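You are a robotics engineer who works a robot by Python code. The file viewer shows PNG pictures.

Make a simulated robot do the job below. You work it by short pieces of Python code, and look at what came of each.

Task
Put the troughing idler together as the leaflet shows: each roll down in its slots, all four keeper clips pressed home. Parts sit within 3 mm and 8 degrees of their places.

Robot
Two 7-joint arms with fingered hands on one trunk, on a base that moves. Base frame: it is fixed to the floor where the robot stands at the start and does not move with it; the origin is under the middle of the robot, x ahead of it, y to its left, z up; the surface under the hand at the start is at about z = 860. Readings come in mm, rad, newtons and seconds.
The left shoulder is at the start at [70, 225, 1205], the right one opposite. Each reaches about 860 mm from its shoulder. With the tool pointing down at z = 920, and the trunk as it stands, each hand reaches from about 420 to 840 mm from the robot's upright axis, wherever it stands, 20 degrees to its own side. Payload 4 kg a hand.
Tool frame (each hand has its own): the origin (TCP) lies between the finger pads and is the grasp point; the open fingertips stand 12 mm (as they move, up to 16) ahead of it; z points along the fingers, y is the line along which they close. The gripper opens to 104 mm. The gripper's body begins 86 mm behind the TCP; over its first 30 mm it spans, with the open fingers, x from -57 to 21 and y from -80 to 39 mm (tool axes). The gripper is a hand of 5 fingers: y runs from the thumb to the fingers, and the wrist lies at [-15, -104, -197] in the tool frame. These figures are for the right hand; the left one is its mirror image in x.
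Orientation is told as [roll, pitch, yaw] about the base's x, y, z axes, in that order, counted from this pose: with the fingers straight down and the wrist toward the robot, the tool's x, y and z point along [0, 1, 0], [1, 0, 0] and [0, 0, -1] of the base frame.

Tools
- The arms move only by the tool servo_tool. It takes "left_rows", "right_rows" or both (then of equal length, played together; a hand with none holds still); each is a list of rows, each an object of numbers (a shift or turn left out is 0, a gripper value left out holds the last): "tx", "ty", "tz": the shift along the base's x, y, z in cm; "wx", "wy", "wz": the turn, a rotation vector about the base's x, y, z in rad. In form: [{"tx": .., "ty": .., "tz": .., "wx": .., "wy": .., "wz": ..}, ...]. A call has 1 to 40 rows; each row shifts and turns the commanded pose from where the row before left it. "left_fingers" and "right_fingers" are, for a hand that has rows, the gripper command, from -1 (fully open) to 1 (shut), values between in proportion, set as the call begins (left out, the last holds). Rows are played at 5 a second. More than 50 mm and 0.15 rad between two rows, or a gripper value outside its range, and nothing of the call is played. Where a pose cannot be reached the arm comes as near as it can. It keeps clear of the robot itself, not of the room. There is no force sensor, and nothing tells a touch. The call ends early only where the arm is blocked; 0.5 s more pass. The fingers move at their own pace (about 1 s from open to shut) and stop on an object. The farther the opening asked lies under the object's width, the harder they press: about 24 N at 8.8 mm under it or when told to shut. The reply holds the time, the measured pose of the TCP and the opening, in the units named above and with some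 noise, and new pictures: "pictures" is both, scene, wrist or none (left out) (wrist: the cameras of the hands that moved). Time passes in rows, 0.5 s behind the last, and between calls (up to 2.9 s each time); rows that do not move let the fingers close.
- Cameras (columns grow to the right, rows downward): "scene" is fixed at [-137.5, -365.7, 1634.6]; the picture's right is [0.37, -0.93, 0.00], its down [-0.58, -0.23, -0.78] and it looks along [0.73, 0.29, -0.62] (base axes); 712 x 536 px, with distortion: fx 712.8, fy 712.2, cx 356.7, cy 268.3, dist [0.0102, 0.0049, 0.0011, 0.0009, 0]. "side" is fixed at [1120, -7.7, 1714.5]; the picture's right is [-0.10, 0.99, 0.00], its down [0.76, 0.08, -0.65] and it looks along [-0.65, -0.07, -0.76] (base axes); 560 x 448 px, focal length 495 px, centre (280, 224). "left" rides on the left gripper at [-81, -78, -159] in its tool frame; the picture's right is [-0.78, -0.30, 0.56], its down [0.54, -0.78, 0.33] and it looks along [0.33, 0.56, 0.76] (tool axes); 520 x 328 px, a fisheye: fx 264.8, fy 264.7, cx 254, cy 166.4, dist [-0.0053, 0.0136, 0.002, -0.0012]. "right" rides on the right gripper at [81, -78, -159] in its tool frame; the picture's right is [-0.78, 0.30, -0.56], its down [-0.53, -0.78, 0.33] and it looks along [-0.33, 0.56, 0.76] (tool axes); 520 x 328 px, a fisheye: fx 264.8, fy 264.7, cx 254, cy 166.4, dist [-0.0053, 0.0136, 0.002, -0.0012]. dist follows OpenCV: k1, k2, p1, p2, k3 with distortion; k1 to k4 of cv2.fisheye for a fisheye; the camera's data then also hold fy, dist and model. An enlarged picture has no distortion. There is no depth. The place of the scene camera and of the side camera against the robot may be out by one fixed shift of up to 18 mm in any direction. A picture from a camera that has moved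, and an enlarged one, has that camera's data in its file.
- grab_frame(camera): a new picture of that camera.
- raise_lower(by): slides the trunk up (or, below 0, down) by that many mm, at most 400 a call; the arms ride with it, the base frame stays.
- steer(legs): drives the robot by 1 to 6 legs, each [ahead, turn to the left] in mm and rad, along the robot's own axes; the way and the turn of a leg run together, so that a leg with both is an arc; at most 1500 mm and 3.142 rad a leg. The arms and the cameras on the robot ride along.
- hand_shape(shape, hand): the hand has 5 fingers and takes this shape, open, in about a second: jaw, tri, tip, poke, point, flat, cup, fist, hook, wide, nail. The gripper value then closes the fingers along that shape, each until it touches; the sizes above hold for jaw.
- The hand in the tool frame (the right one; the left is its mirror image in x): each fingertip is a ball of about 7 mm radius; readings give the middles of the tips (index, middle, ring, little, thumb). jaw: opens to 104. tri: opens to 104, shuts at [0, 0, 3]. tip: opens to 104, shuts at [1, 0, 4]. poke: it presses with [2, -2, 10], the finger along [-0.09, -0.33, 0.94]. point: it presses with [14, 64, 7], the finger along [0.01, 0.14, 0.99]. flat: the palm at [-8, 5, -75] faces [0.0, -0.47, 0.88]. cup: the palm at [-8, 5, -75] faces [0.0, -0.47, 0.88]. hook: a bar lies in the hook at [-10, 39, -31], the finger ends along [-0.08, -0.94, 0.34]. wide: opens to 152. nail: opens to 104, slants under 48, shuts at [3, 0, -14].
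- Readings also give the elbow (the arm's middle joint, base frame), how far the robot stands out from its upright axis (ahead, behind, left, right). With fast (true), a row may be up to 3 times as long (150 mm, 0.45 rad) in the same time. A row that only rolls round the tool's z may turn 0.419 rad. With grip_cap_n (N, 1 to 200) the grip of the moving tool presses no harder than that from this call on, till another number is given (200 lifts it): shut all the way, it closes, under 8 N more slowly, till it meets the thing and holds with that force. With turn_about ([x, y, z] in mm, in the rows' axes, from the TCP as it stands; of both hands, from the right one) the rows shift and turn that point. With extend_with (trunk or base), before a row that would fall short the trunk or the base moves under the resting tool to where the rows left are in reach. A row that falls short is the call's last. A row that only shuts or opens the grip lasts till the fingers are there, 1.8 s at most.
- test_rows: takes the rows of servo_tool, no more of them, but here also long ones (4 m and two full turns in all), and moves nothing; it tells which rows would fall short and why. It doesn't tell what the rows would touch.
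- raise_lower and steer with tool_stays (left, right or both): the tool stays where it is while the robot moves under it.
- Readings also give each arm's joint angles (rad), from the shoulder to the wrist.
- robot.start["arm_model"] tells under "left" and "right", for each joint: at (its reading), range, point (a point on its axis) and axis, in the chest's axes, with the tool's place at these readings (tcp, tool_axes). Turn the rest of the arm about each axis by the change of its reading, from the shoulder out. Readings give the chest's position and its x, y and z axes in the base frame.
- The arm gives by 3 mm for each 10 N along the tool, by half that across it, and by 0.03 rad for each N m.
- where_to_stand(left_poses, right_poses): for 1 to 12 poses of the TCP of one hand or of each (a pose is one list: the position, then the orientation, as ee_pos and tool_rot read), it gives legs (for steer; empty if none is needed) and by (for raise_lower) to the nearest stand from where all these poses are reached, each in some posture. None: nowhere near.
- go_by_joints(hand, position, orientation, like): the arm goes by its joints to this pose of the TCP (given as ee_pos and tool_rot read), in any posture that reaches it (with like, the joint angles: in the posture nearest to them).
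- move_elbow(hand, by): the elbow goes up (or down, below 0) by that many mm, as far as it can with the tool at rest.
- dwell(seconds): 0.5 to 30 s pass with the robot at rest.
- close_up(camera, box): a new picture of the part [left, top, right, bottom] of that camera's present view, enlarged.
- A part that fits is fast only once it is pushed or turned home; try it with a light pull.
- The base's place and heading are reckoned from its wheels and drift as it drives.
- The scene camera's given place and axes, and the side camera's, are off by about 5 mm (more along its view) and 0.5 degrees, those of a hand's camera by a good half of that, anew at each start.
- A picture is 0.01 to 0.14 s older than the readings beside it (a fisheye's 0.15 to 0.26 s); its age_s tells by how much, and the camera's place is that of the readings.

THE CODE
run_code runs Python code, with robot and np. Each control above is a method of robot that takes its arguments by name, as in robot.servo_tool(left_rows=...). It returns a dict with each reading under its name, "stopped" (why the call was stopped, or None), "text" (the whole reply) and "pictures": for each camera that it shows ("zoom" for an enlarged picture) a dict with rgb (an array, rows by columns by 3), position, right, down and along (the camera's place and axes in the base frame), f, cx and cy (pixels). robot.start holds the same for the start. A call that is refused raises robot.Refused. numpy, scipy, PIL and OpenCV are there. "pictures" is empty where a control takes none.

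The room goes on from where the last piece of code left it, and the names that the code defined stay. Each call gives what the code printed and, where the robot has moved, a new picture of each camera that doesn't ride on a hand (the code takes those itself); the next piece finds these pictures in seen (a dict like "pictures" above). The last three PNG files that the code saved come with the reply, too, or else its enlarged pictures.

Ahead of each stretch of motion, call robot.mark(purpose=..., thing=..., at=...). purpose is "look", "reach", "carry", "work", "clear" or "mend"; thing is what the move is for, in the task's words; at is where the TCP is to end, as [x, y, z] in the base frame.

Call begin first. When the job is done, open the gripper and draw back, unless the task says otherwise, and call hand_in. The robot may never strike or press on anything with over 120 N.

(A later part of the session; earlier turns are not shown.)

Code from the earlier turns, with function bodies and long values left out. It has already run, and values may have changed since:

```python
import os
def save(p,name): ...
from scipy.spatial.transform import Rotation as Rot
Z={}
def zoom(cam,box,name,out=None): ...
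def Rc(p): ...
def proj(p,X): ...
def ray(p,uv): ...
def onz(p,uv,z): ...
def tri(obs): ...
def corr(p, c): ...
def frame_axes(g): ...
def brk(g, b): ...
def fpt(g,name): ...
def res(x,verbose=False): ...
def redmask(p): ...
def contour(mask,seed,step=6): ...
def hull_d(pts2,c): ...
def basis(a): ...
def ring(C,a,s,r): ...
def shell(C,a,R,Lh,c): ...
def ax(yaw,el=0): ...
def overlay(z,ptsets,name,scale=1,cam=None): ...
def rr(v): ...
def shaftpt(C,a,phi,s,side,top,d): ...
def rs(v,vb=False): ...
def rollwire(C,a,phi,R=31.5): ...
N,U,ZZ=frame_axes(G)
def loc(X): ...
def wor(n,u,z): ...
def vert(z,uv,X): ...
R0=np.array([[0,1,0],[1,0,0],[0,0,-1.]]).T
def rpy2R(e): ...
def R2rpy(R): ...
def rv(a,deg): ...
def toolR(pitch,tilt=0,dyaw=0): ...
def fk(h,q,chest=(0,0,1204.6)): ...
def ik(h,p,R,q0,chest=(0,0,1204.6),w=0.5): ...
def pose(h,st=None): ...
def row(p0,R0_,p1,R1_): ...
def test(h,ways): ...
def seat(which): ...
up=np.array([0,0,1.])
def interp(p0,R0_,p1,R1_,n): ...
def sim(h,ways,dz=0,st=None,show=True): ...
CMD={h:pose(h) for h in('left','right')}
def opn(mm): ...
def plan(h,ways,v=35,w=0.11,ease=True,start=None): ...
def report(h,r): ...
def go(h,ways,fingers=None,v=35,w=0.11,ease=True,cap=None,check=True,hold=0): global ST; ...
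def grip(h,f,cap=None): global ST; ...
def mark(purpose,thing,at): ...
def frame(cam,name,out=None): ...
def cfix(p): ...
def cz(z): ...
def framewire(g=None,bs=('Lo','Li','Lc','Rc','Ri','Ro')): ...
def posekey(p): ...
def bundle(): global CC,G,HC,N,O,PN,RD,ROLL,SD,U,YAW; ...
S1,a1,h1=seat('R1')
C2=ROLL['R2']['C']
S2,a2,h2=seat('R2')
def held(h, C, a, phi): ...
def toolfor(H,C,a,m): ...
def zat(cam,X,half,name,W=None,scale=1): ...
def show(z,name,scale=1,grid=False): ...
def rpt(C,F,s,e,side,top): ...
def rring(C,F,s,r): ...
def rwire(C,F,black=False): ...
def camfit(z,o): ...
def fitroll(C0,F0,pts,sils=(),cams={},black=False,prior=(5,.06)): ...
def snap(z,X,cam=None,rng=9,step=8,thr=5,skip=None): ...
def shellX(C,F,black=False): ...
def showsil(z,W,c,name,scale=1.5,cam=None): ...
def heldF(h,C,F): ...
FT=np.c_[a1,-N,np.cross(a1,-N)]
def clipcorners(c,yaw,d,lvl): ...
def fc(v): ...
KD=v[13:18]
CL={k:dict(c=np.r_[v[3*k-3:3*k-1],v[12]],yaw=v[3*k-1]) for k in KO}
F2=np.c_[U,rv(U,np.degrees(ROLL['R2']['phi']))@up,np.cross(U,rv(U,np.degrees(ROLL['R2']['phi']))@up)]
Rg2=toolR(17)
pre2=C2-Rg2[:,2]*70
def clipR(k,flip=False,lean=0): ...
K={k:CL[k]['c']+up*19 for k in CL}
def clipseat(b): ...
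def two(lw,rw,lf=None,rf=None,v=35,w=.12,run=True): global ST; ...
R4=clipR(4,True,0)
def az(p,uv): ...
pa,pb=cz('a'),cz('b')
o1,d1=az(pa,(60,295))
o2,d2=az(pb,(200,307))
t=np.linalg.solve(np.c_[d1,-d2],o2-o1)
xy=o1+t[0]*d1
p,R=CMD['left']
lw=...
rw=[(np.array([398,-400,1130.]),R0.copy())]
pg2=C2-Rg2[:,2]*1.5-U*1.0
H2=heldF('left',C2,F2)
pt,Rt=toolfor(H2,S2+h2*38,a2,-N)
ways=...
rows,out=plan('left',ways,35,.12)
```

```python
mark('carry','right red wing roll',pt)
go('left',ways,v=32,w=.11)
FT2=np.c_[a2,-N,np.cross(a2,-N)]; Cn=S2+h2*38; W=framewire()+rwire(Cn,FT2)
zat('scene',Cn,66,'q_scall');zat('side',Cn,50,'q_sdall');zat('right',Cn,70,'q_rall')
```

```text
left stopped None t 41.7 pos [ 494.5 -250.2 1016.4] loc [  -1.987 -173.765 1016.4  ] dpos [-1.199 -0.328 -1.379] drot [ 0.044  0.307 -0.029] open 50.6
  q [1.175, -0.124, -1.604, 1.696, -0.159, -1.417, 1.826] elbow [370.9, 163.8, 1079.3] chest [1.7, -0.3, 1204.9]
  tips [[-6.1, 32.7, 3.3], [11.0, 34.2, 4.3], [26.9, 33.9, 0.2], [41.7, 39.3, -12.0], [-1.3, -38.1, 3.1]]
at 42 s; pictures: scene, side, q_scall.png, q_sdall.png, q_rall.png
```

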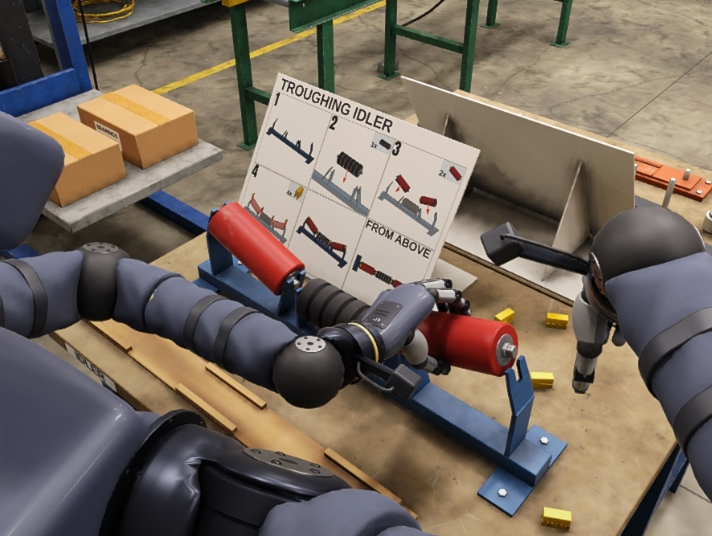

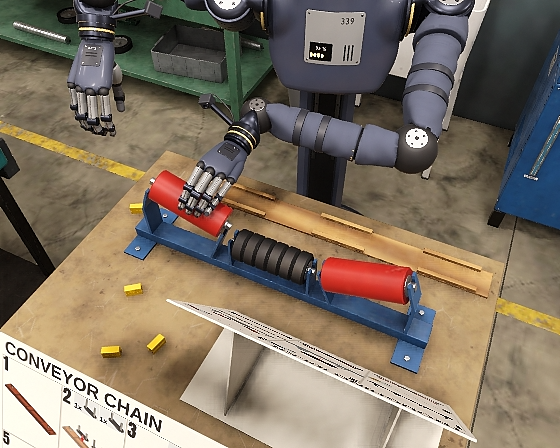

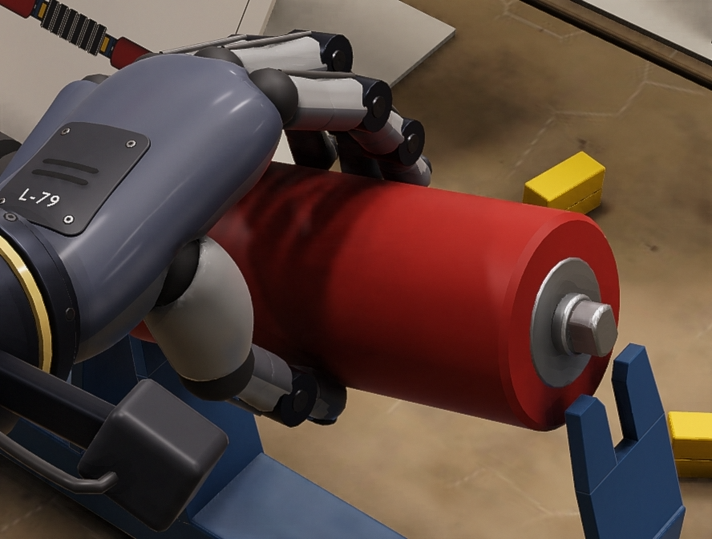

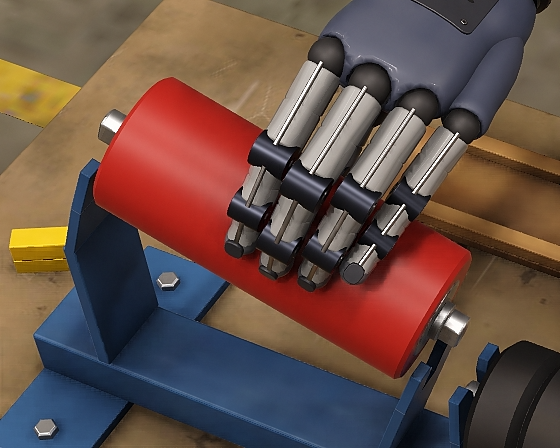

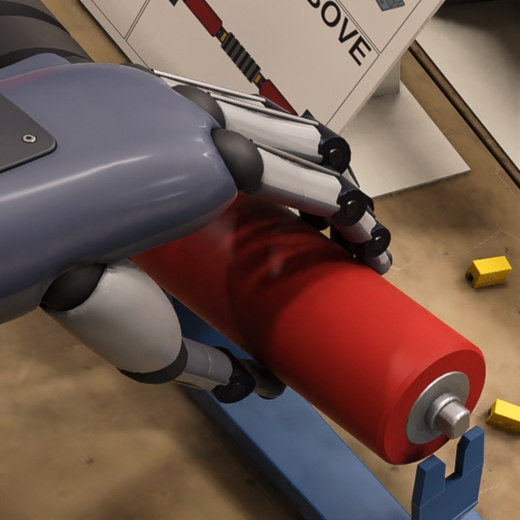

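```python
zat('scene',Cn-a2*83-h2*10,22,'q_sc'); zat('side',Cn+a2*83-h2*8,15,'q_sd'); zat('right',Cn-a2*83-h2*14,30,'q_r')
```

```text
at 42 s; pictures: q_sc.png, q_sd.png, q_r.png
```

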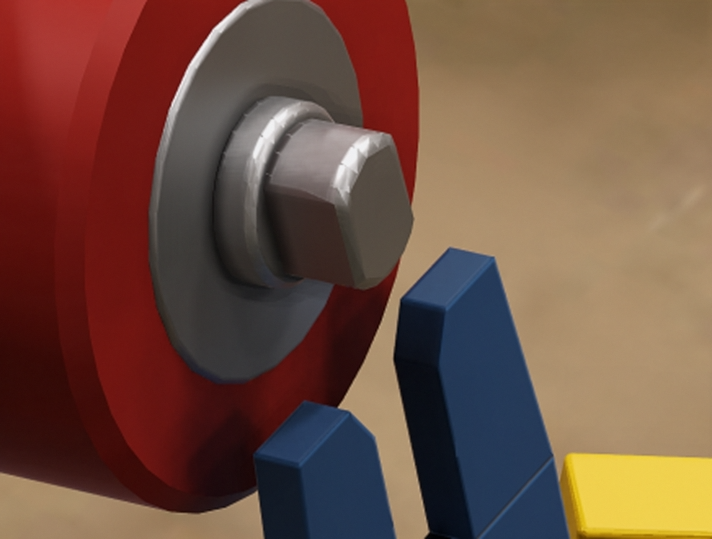

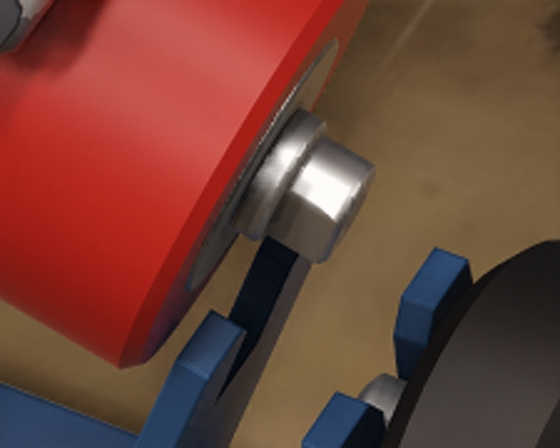

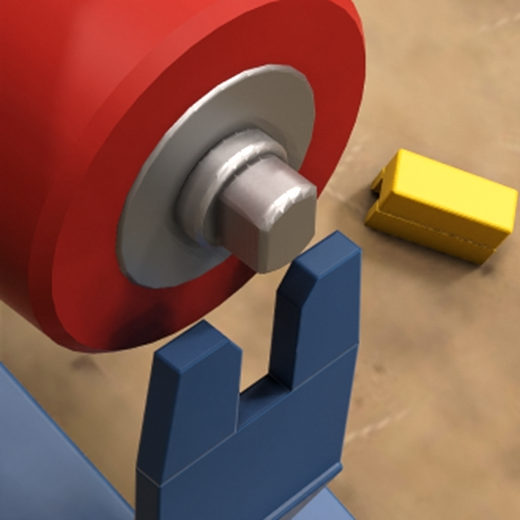

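```python
cr=camfit('q_r',dict(Ro_n_to_l=(153,352),Ro_n_to_r=(175,372),Ro_f_to_l=(337,229),Ro_f_to_r=(361,248),Ro_n_sh_r=(159,486),Ro_f_sh_r=(359,343),Ro_f_sb_r=(292,391),Ro_n_sb_r=(236,432),Ro_n_sh_l=(137,468)))
pts=[('q_sc',-1,'c',1,1,(266,184)),('q_sc',-1,'e',1,1,(333,201)),('q_sc',-1,'c',-1,1,(287,274)),('q_sc',-1,'e',-1,1,(355,287)),('q_sc',-1,'e',1,-1,(387,134)),
('q_sd',1,'c',1,-1,(290,192)),('q_sd',1,'e',1,-1,(338,218)),('q_sd',1,'c',-1,-1,(266,235)),('q_sd',1,'e',-1,-1,(315,262)),('q_sd',1,'e',1,1,(371,163)),
('q_r',-1,'c',1,1,(220,197)),('q_r',-1,'e',1,1,(259,226)),('q_r',-1,'c',-1,1,(221,243)),('q_r',-1,'e',-1,1,(258,272)),('q_r',-1,'e',1,-1,(313,186))]
sils=[('q_scall',contour(redmask(Z['q_scall']),(440,300))),('q_sdall',contour(redmask(Z['q_sdall']),(170,150)))]
Cm,Fm=fitroll(Cn,FT2,pts,sils,cams={'q_r':cr})
sils=[('q_scall',snap('q_scall',shellX(Cm,Fm),rng=5,skip=[(0,0,290,300),(0,290,355,500),(560,390,620,440)])),('q_sdall',snap('q_sdall',shellX(Cm,Fm),rng=5,skip=[(255,60,430,235),(425,290,480,380),(90,100,130,140)]))]
Cm,Fm=fitroll(Cn,FT2,pts,sils,cams={'q_r':cr})
for s in(-1,1): print(FT2.T@(Cm+s*Fm[:,0]*83-S2))
W=framewire()+rwire(Cm,Fm)
overlay('q_sc',W,'a.png');overlay('q_sd',W,'b.png',1.3);overlay('q_sdall',W,'c.png',1.5)
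```

```text
camfit q_r [ 1.605 -1.276 -1.08 ] [ 0.06  -0.042 -0.015] 9.9
cost 410.8 435 shift(a,m,c) [ 1.944  1.366 -2.951] turn deg (a,m,c) [-3.603 -0.099  1.394] sd [0.116 0.067 0.118] [0.292 0.711 0.291]
cost 14.9 210 shift(a,m,c) [ 1.958  1.44  -3.193] turn deg (a,m,c) [-3.428 -0.01   1.485] sd [0.096 0.062 0.097] [0.28  0.712 0.285]
[-81.015  -0.71   34.858]
[84.93   3.589 34.757]
at 42 s; pictures: a.png, b.png, c.png
```

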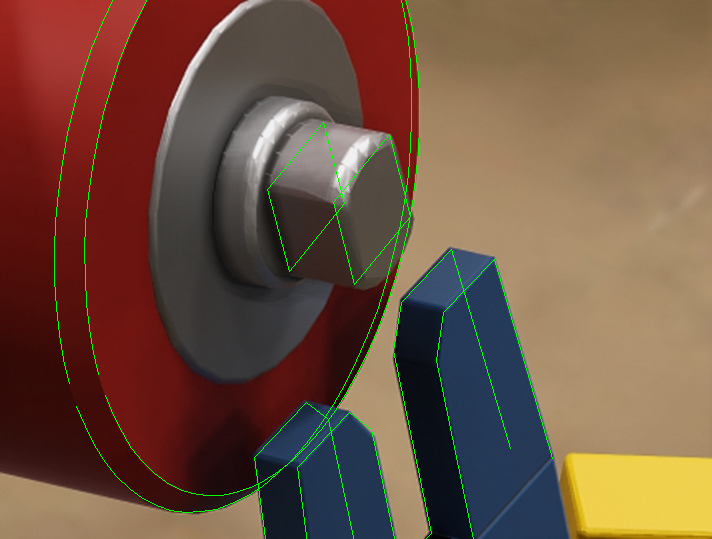

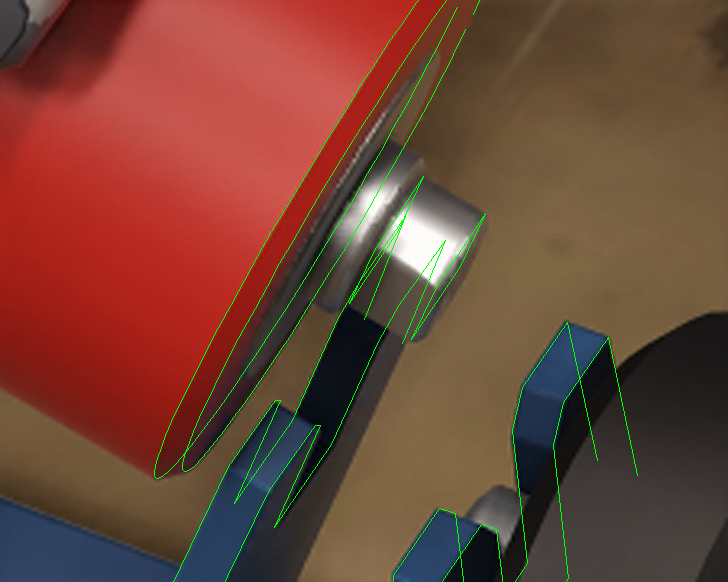

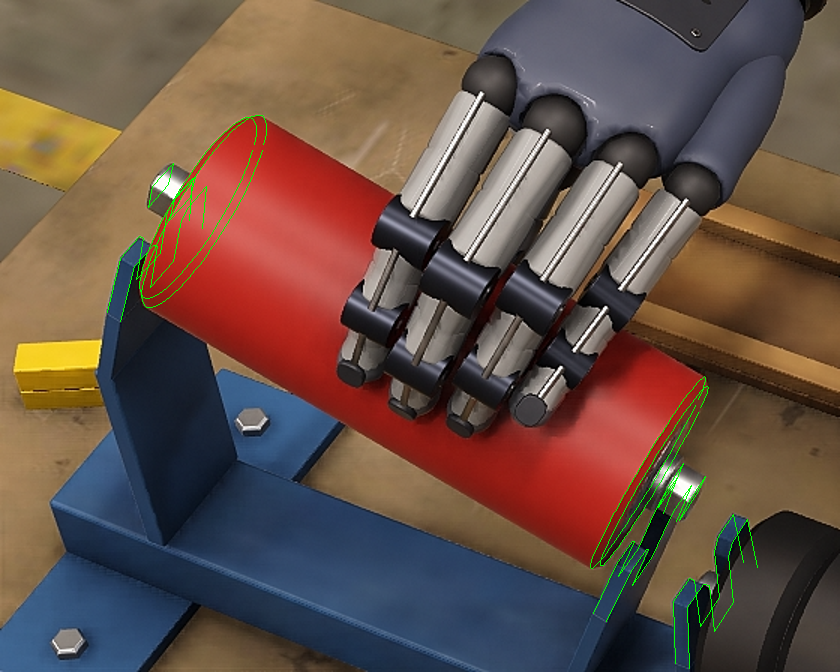

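```python
def heldM(h,C,F,wt=.7):
    p,R=CMD[h]; pm=pose(h)[0]; p=p+wt*(pm-p); return R.T@(C-p),R.T@F
H2=heldM('left',Cm,Fm)
mark('carry','right red wing roll',toolfor(H2,S2,a2,-N)[0])
go('left',[toolfor(H2,S2+h2*31,a2,-N),toolfor(H2,S2+h2*19,a2,-N)],v=4,w=.02,ease=False)
Cn=S2+h2*19; W=framewire()+rwire(Cn,FT2)
zat('scene',Cn-a2*83,19,'q_sc',W); zat('side',Cn+a2*83,15,'q_sd',W); zat('left',Cn-a2*83,42,'q_l')
```

```text
left stopped None t 44.0 pos [ 494.2 -257.5 1003. ] loc [   0.143 -180.754 1003.   ] dpos [ 0.262 -0.064  0.367] drot [-0.035  0.03  -0.063] open 50.6
  q [1.161, -0.119, -1.597, 1.674, -0.12, -1.346, 1.806] elbow [369.3, 168.5, 1075.9] chest [1.7, -0.3, 1204.9]
  tips [[-5.2, 33.1, 3.8], [11.0, 34.2, 4.3], [26.9, 33.9, 0.2], [41.7, 39.3, -12.0], [-1.3, -38.1, 3.1]]
at 44 s; pictures: scene, side, q_sco.png, q_sdo.png, q_l.png
```

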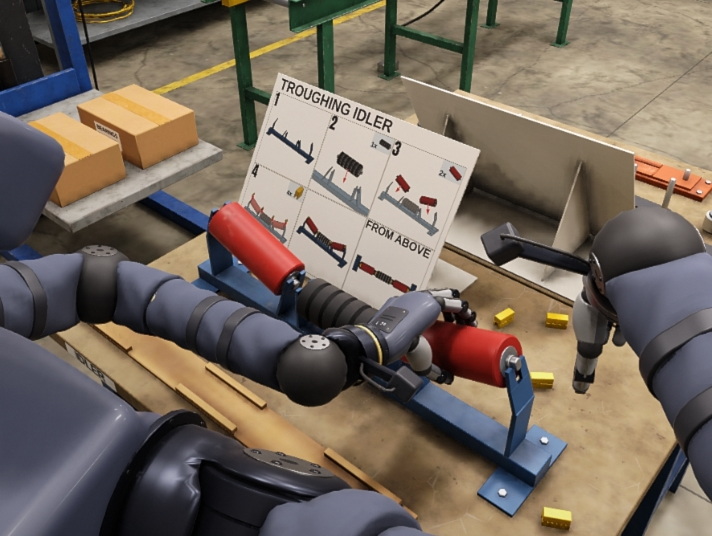

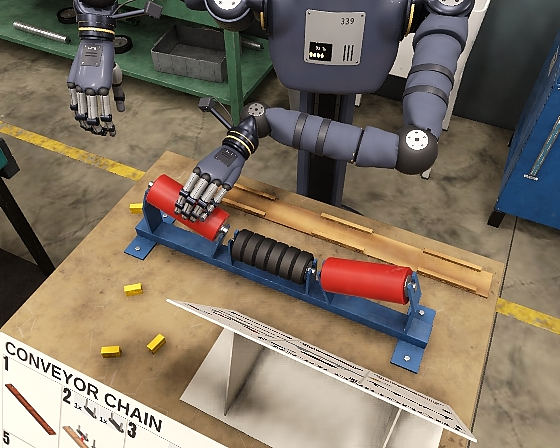

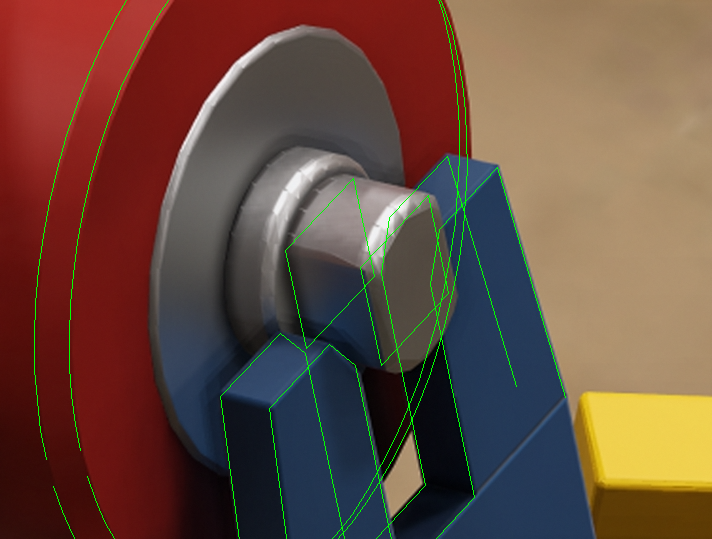

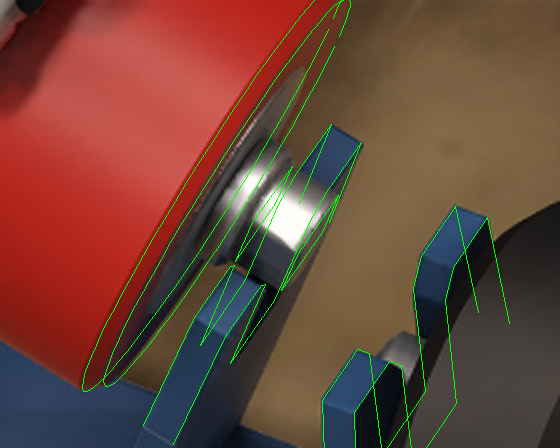

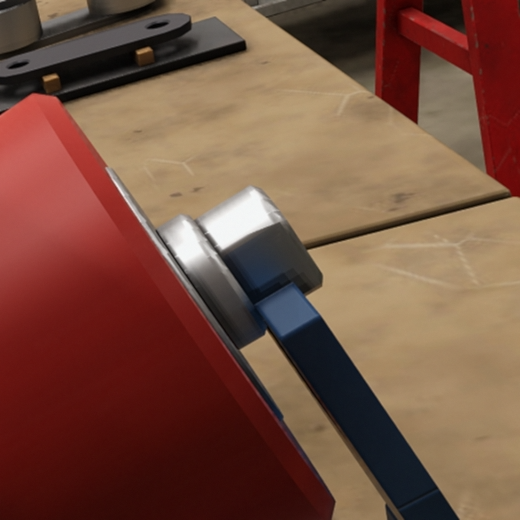

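```python
go('left',[toolfor(H2,S2-h2*1.5+a2*0.2,a2,-N)],v=4,ease=False)
W=framewire()+rwire(S2,FT2)
zat('scene',S2-a2*83+h2*5,19,'q_sc',W); zat('side',S2+a2*83+h2*5,15,'q_sd',W); zat('left',S2-a2*83,42,'q_l')
```

```text
left stopped None t 45.5 pos [ 490.5 -263.2  984.6] loc [  -1.465 -187.356  984.6  ] dpos [-1.187  0.663  1.304] drot [-0.023  0.144  0.052] open 50.6
  q [1.114, -0.136, -1.609, 1.637, -0.169, -1.33, 1.81] elbow [362.5, 162.0, 1062.9] chest [1.9, -0.3, 1205.0]
  tips [[-6.9, 34.7, 3.3], [11.0, 34.2, 4.3], [27.9, 34.2, -0.4], [41.7, 39.3, -12.0], [-1.1, -37.7, 2.6]]
at 46 s; pictures: scene, side, q_sco.png, q_sdo.png, q_l.png
```

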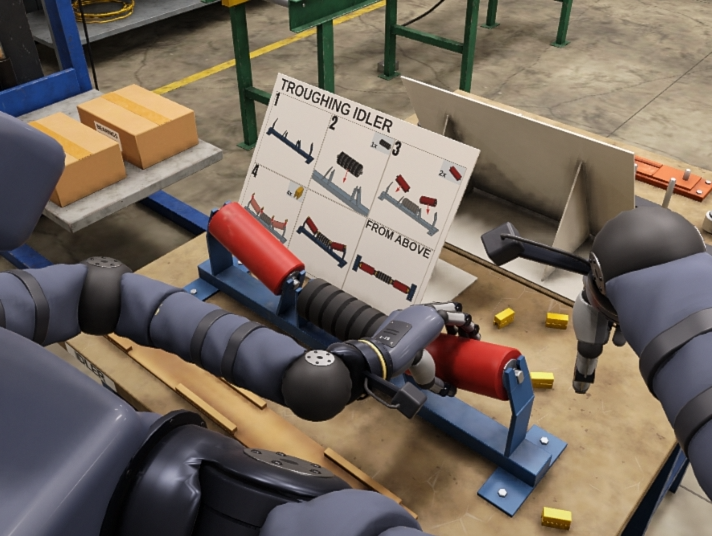

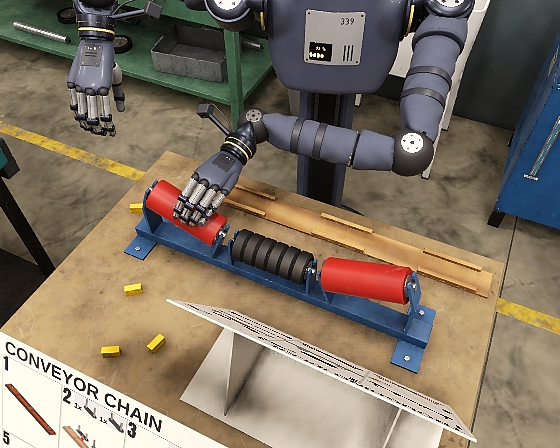

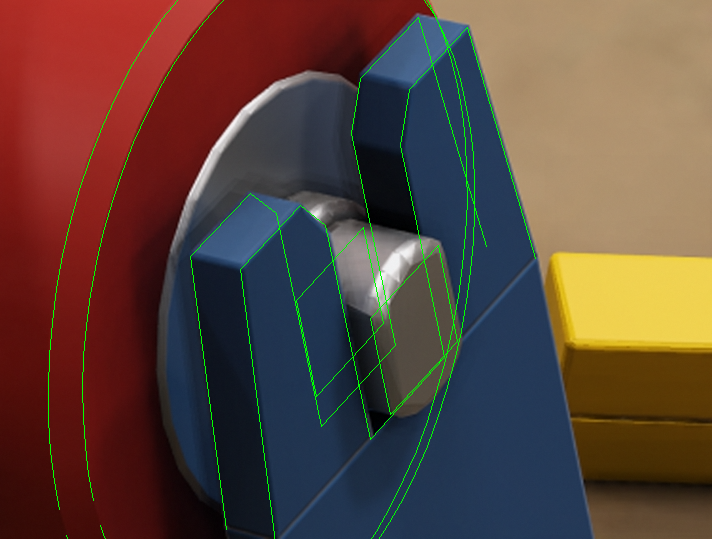

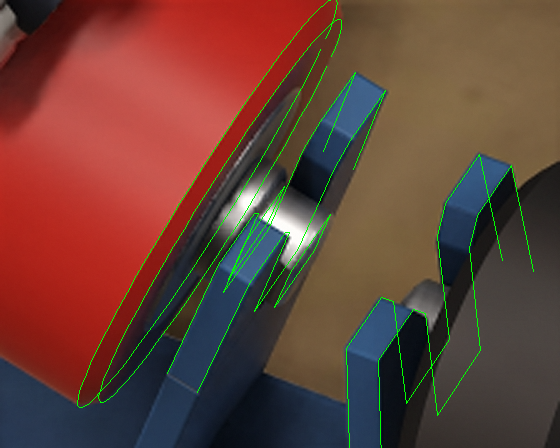

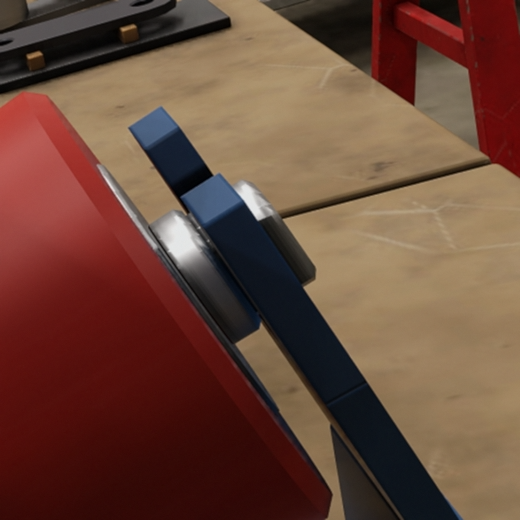

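```python
p,R=CMD['left']
mark('clear','right red wing roll',wor(-188,381,1058))
go('left',[(p+h2*1.0,R)],fingers=opn(86),hold=1)
r=robot.hand_shape(shape='tip',hand='right'); ST=r; report('right',r)
p,R=CMD['left']
lw=[(p-R[:,2]*50,R),(p-R[:,2]*95+U*10,toolR(-40,-17)),(wor(-140,60,1075),toolR(-40,-8)),(wor(-188,381,1060),toolR(-40,0))]
rw=[(K[4]+up*190,rv([0,0,1],55)@R0),(K[4]+up*120,rv([0,0,1],92)@R0),(K[4]+up*55,R4)]
lo_,ro_=two(lw,rw,v=42,w=.13,run=False)
sim('right',rw)
zat('side',pose('right')[0]+up*30,50,'t_sd');zat('scene',pose('right')[0]+up*30,70,'t_sc')
```

```text
left stopped None t 47.6 pos [ 490.4 -262.9  984.9] loc [  -1.658 -187.106  984.9  ] dpos [-1.4    0.641  0.664] drot [-0.223  0.051 -0.193] open 87.0
  q [1.112, -0.134, -1.607, 1.634, -0.169, -1.325, 1.81] elbow [362.5, 162.0, 1062.9] chest [0.3, 0.7, 1206.0]
  tips [[-5.2, 50.5, 3.8], [11.5, 50.3, 3.9], [27.8, 50.5, -0.1], [41.6, 48.0, -14.6], [0.6, -51.5, 2.9]]
right stopped None t 48.5 pos [ 397.3 -399.5 1128.8] loc [ -44.369 -346.803 1128.8  ] dpos [-0.7  0.5 -1.2] drot [ 0.057  0.057 -0.   ] open 93.2
  q [0.724, 1.957, -0.461, 2.234, 1.669, -1.047, 0.531] elbow [8.7, -534.6, 1301.1] chest [0.2, 0.7, 1206.0]
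  tips [[0.1, 59.3, 1.6], [-9.1, -4.1, -42.4], [-24.7, -7.4, -53.3], [-37.3, -8.5, -56.9], [-0.1, -58.8, 2.2]]
18 16 left hand would fall short: row 9, 10, 11, 12, 13, 14, 15, 16, 17 (row 9: joint 4 at its end (1 is at the shoulder); short by 27.0 mm and 0.017 rad; another posture of the arm reaches the last pose; with extend_with the robot looks for a place from which the rows are in reach)
left fingertips at the last pose, as now bent (base frame): [[538.0, 316.0, 1089.0], [544.0, 332.0, 1089.0], [547.0, 349.0, 1092.0], [541.0, 366.0, 1102.0], [466.0, 347.0, 1025.0]]
right fingertips at the last pose, as now bent (base frame): [[382.0, -357.0, 932.0], [402.0, -417.0, 979.0], [419.0, -417.0, 988.0], [430.0, -417.0, 994.0], [403.0, -473.0, 932.0]]
[ 394. -415. 1069.] err 0.0 [ 0.92  1.77 -0.83  1.92  2.19 -1.17 -0.85] elbow [  39. -551. 1247.] wrist [ 346. -509. 1266.]
[ 394. -415.  999.] err 0.0 [ 0.88  1.52 -0.88  1.7   2.18 -1.49 -1.46] elbow [ 103. -553. 1195.] wrist [ 412. -519. 1196.]
[ 394. -415.  934.] err 0.0 [ 0.81  1.44 -0.95  1.64  2.12 -1.47 -1.65] elbow [ 121. -549. 1173.] wrist [ 427. -515. 1131.]
at 50 s; pictures: scene, side, t_sd.png, t_sc.png
```

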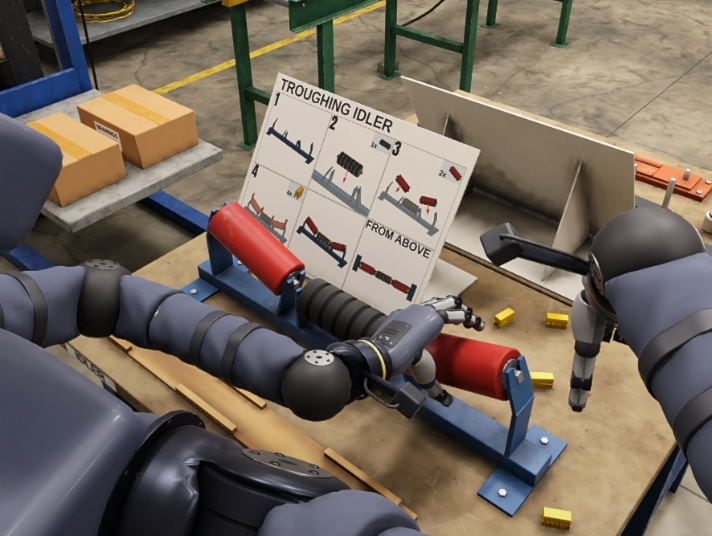

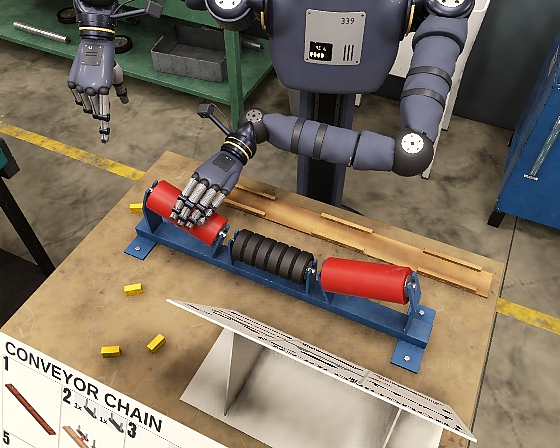

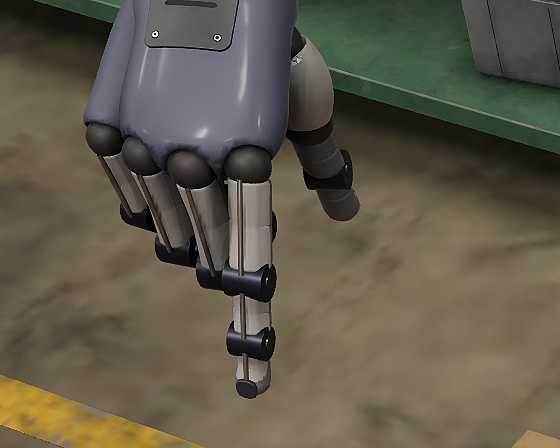

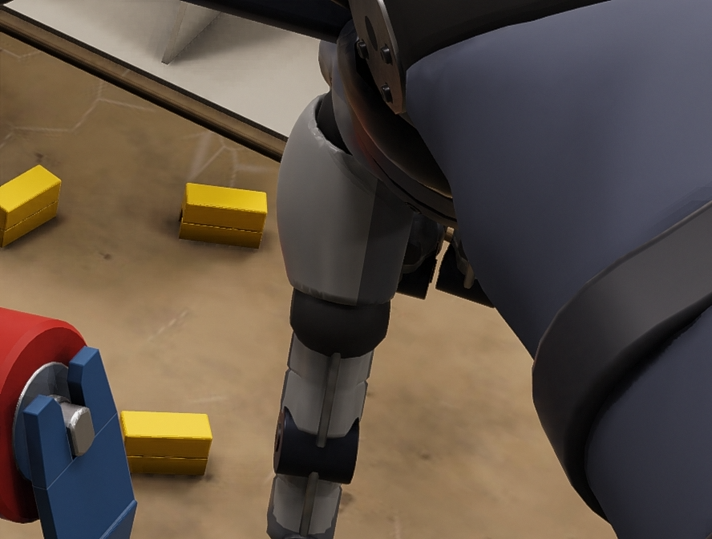

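```python
lw=[(p-R[:,2]*50,R),(p-R[:,2]*88+U*15+up*5,toolR(-38,-16)),(wor(-85,40,1062),toolR(-32,-7)),(wor(-105,240,1070),toolR(-32,0)),(wor(-175,400,1055),toolR(-38,0))]
lo_,ro_=two(lw,rw,v=42,w=.13,run=False)
for p_,R_ in lo_[::2]: print('L',loc(p_).round(),'idx',loc(p_+R_@[-6,50,4]).round(),'ring',loc(p_+R_@[28,50,0]).round(),'th',loc(p_+R_@[0,-50,4]).round())
```

```text
18 16 every row is in reach
left fingertips at the last pose, as now bent (base frame): [[557.0, 329.0, 1083.0], [563.0, 345.0, 1083.0], [566.0, 362.0, 1086.0], [561.0, 379.0, 1096.0], [484.0, 361.0, 1021.0]]
right fingertips at the last pose, as now bent (base frame): [[382.0, -357.0, 932.0], [402.0, -417.0, 981.0], [419.0, -417.0, 989.0], [431.0, -417.0, 995.0], [403.0, -473.0, 932.0]]
L [  -9. -184.  995.] idx [  33. -182. 1023.] ring [  31. -149. 1014.] th [ -47. -195.  964.]
L [ -48. -155. 1051.] idx [  -7. -153. 1079.] ring [  -9. -119. 1072.] th [ -85. -165. 1019.]
L [ -67.  -85. 1059.] idx [ -24.  -85. 1086.] ring [ -27.  -51. 1082.] th [-105.  -92. 1027.]
L [ -80.    1. 1061.] idx [ -36.   -1. 1085.] ring [ -38.   33. 1084.] th [-120.   -3. 1031.]
L [ -89.   84. 1064.] idx [ -44.   81. 1087.] ring [ -46.  115. 1088.] th [-129.   82. 1035.]
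L [ -92.  167. 1068.] idx [ -47.  162. 1091.] ring [ -49.  196. 1093.] th [-132.  167. 1039.]
L [-107.  247. 1070.] idx [ -63.  241. 1093.] ring [ -65.  275. 1097.] th [-148.  247. 1040.]
L [-136.  323. 1066.] idx [ -92.  316. 1090.] ring [ -95.  350. 1094.] th [-175.  323. 1034.]
L [-167.  387. 1057.] idx [-125.  381. 1084.] ring [-128.  415. 1087.] th [-205.  387. 1024.]
at 52 s; pictures: scene, side
```

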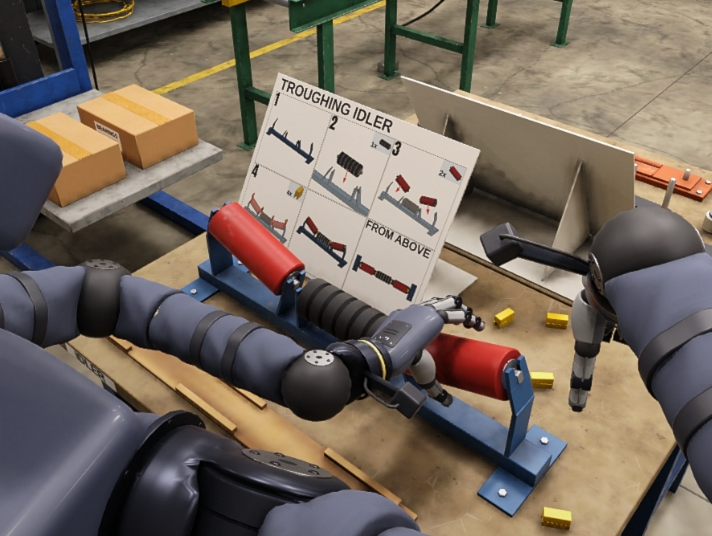

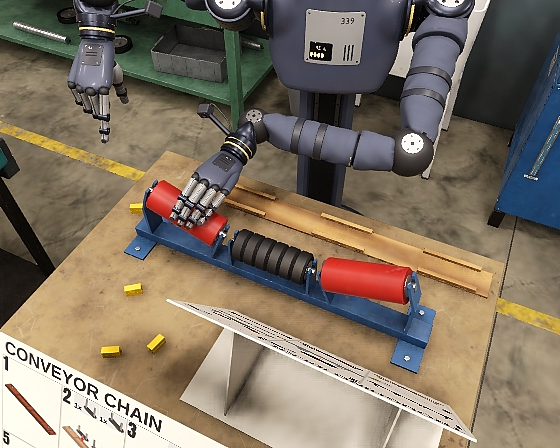

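```python
def yelmask(p):
    im=p['rgb'].astype(float); r,g,b=im[...,0],im[...,1],im[...,2]
    return ((b<0.42*g)&(g>0.55*r)&(r>55)).astype(np.uint8)
def clipX(c,F):
    # c: top-face centre; F columns: long axis, cross axis, up
    return np.array([c+F[:,0]*i*KD[0]/2+F[:,1]*j*KD[1]/2-F[:,2]*k*KD[2] for k in(0,1) for i,j in((1,1),(1,-1),(-1,-1),(-1,1))])
def clipwire(c,F):
    X=clipX(c,F); M=X[:4]-F[:,2]*(KD[2]-KD[3]); return [X[[0,1,2,3,0]],X[[4,5,6,7,4]],M[[0,1,2,3,0]]]+[X[[i,i+4]] for i in range(4)]
def tableF(k): y=CL[k]['yaw']; return np.array([[np.cos(y),np.sin(y),0],[-np.sin(y),np.cos(y),0],[0,0,1.]]).T
KT={k:CL[k]['c']+up*KD[2] for k in CL}
zat('scene',KT[4]-up*8,16,'k4sc',clipwire(KT[4],tableF(4)))
mark('reach','keeper clip',K[4]+up*55)
two(lw,rw,rf=opn(50),v=42,w=.13)
zat('right',KT[4]+up*15,60,'k4r',clipwire(KT[4],tableF(4)),1.5)
zat('side',KT[4]+up*25,28,'k4sd',clipwire(KT[4],tableF(4)))
```

```text
18 16 every row is in reach
left fingertips at the last pose, as now bent (base frame): [[557.0, 329.0, 1083.0], [563.0, 345.0, 1083.0], [566.0, 362.0, 1086.0], [561.0, 379.0, 1096.0], [484.0, 361.0, 1021.0]]
right fingertips at the last pose, as now bent (base frame): [[382.0, -357.0, 932.0], [402.0, -417.0, 981.0], [419.0, -417.0, 989.0], [431.0, -417.0, 995.0], [403.0, -473.0, 932.0]]
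left stopped None t 59.0 pos [ 518.   349.2 1056.1] loc [-177.95   399.707 1056.1  ] dpos [-2.881  0.698  1.1  ] drot [-0.005  0.258 -0.019] open 87.2
  q [1.173, 1.684, -1.395, 2.161, 0.304, -0.159, 1.218] elbow [53.0, 555.3, 1212.2] chest [0.7, 0.4, 1202.7]
  tips [[-5.2, 50.5, 3.8], [11.5, 50.3, 3.9], [27.8, 50.5, -0.1], [41.6, 48.0, -14.6], [0.6, -51.5, 2.9]]
right stopped None t 59.0 pos [ 393.6 -413.7  934.6] loc [ -43.167 -361.428  934.6  ] dpos [0.057 1.469 0.987] drot [-0.133  0.093 -0.327] open 49.7
  q [0.789, 1.442, -0.918, 1.651, 2.117, -1.473, -1.634] elbow [119.6, -549.1, 1168.8] chest [0.7, 0.4, 1202.7]
  tips [[0.2, 32.3, 4.4], [-9.2, -3.8, -47.4], [-25.0, -6.9, -55.1], [-36.0, -8.9, -61.5], [-0.1, -33.3, 3.3]]
at 59 s; pictures: scene, side, k4sco.png, k4ro.png, k4sdo.png
```

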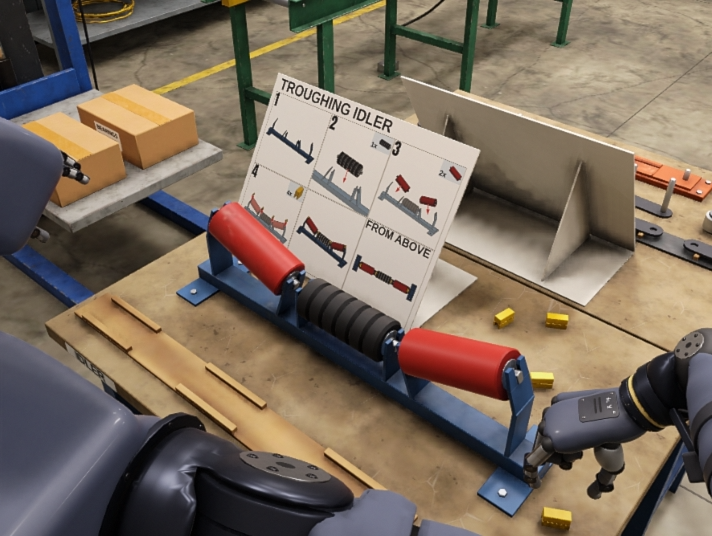

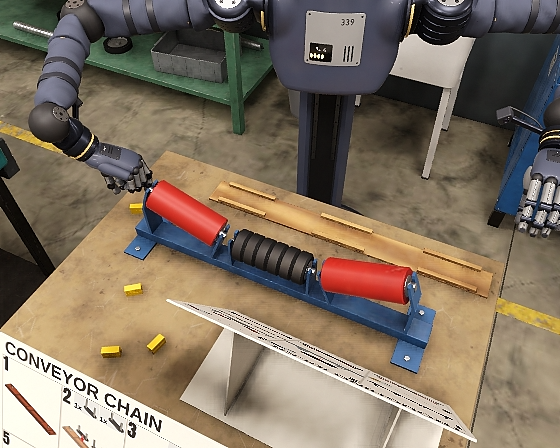

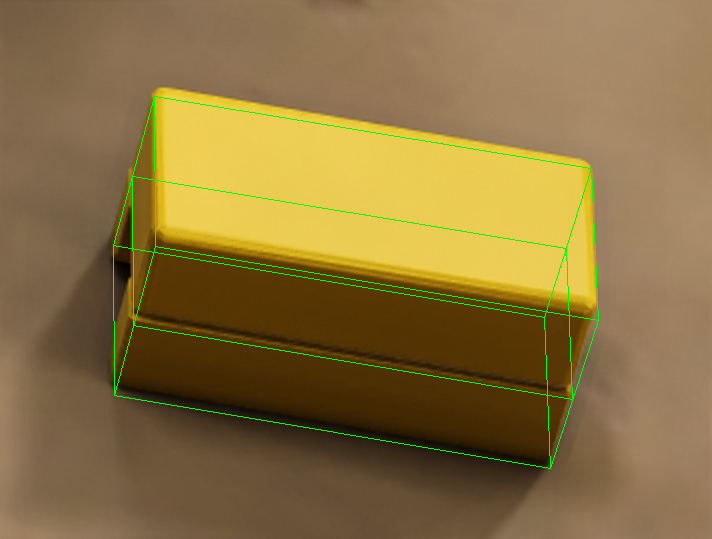

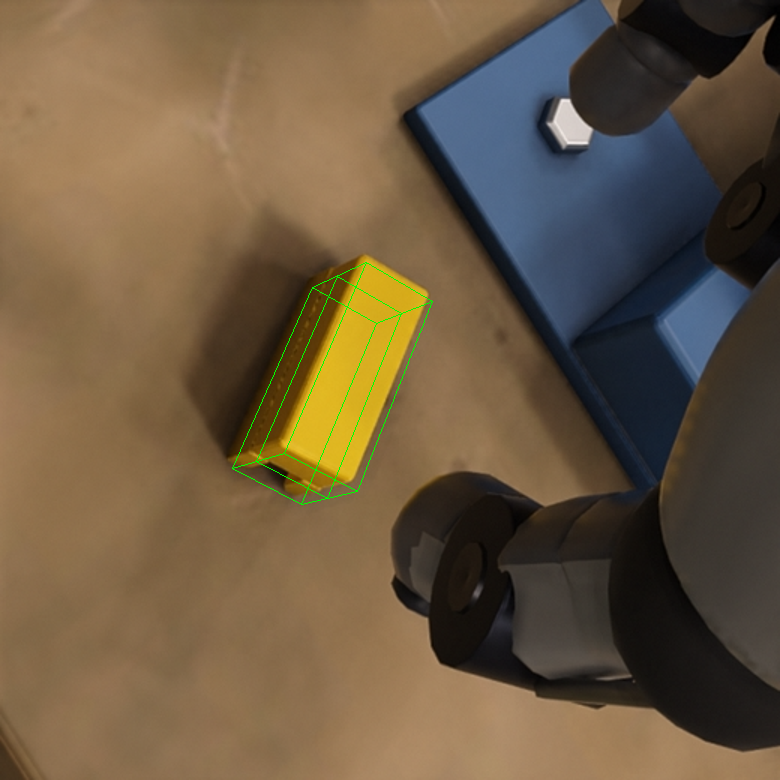

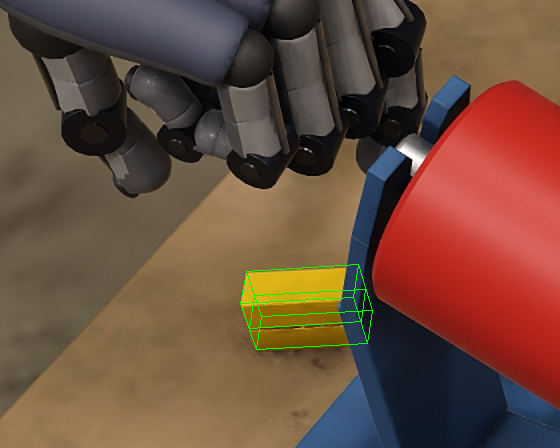

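```python
def sphere_wire(p,X,r=7):
    d=X-p['position']; d/=np.linalg.norm(d); e1=np.cross(d,[.1,.2,1]); e1/=np.linalg.norm(e1); e2=np.cross(d,e1)
    T=np.linspace(0,2*np.pi,40); return X+r*(np.outer(np.cos(T),e1)+np.outer(np.sin(T),e2))
def tipsW(h='right'):
    p,R=pose(h); t=np.array(ST[h+'_fingertips']); return p+R@t[0],p+R@t[4]
def showtips(cam,half,name,extra=[],scale=1,X=None):
    ti,tt=tipsW(); zat(cam,(ti+tt)/2 if X is None else X,half,name); os.remove(name+'.png'); c=cz(name)
    overlay(name,[sphere_wire(c,ti),sphere_wire(c,tt)]+extra,name+'o.png',scale)
showtips('scene',36,'t_sc');showtips('side',20,'t_sd');showtips('right',70,'t_r',scale=1.5)
```

```text
at 59 s; pictures: t_sco.png, t_sdo.png, t_ro.png
```

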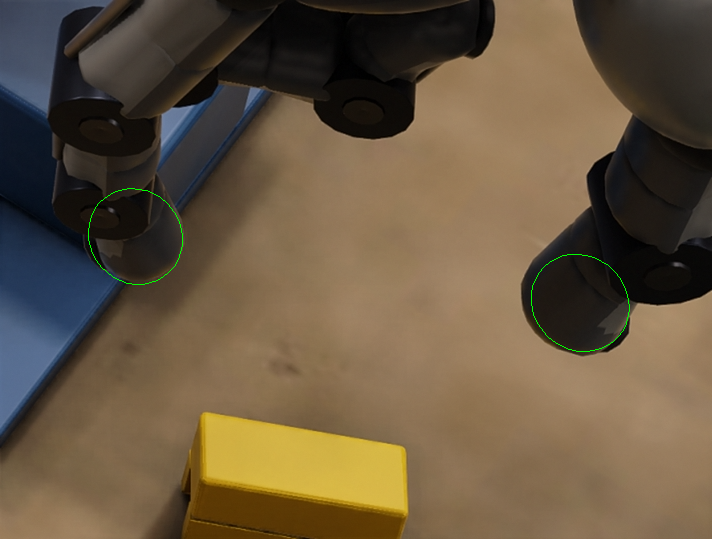

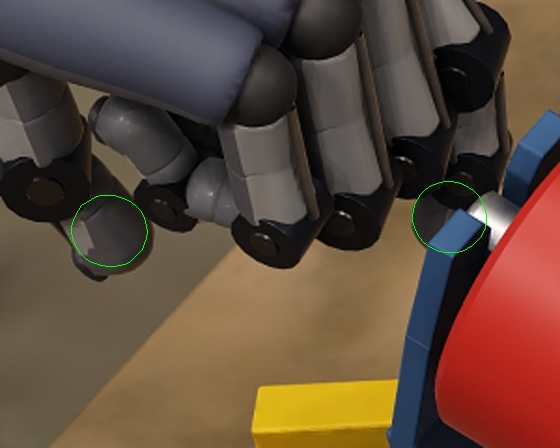

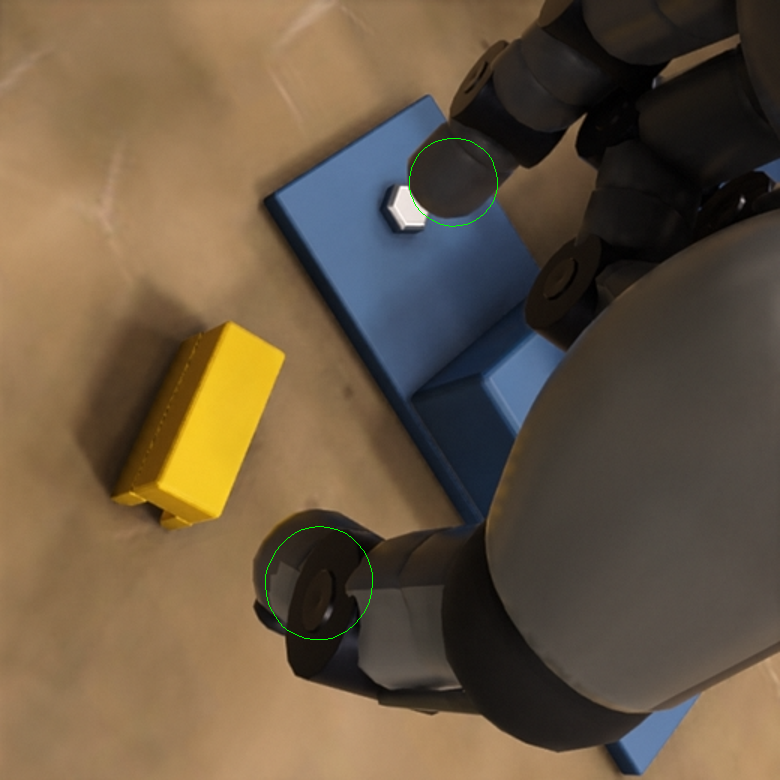

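```python
pk=KT[4]+up*0.3
mark('reach','keeper clip',pk)
go('right',[(pk,R4)],v=18)
grip('right',1)
showtips('scene',30,'t_sc',clipwire(KT[4],tableF(4)));showtips('side',20,'t_sd',clipwire(KT[4],tableF(4)));showtips('right',55,'t_r',clipwire(KT[4],tableF(4)),scale=1.5)
```

```text
right stopped None t 60.5 pos [ 393.1 -415.3  880.1] loc [ -43.11  -363.103  880.1  ] dpos [-0.443 -0.131  0.852] drot [-0.02   0.113 -0.327] open 49.7
  q [0.705, 1.395, -0.958, 1.595, 2.086, -1.382, -1.717] elbow [127.4, -549.3, 1151.2] chest [0.6, 0.3, 1202.6]
  tips [[0.2, 32.3, 4.4], [-9.2, -3.8, -47.4], [-25.0, -6.9, -55.1], [-36.0, -8.9, -61.5], [-0.1, -33.3, 3.3]]
right stopped None t 62.2 pos [ 393.1 -415.4  880.4] loc [ -43.077 -363.197  880.4  ] dpos [-0.443 -0.231  1.152] drot [-0.133  0.093 -0.327] open 25.6
  q [0.705, 1.396, -0.958, 1.595, 2.086, -1.382, -1.717] elbow [125.3, -546.5, 1156.0] chest [0.6, 0.4, 1202.6]
  tips [[0.3, 19.2, 2.6], [-9.0, -3.1, -51.7], [-23.4, -6.6, -59.8], [-36.0, -6.6, -65.8], [-0.6, -21.2, 2.8]]
at 62 s; pictures: scene, side, t_sco.png, t_sdo.png, t_ro.png
```

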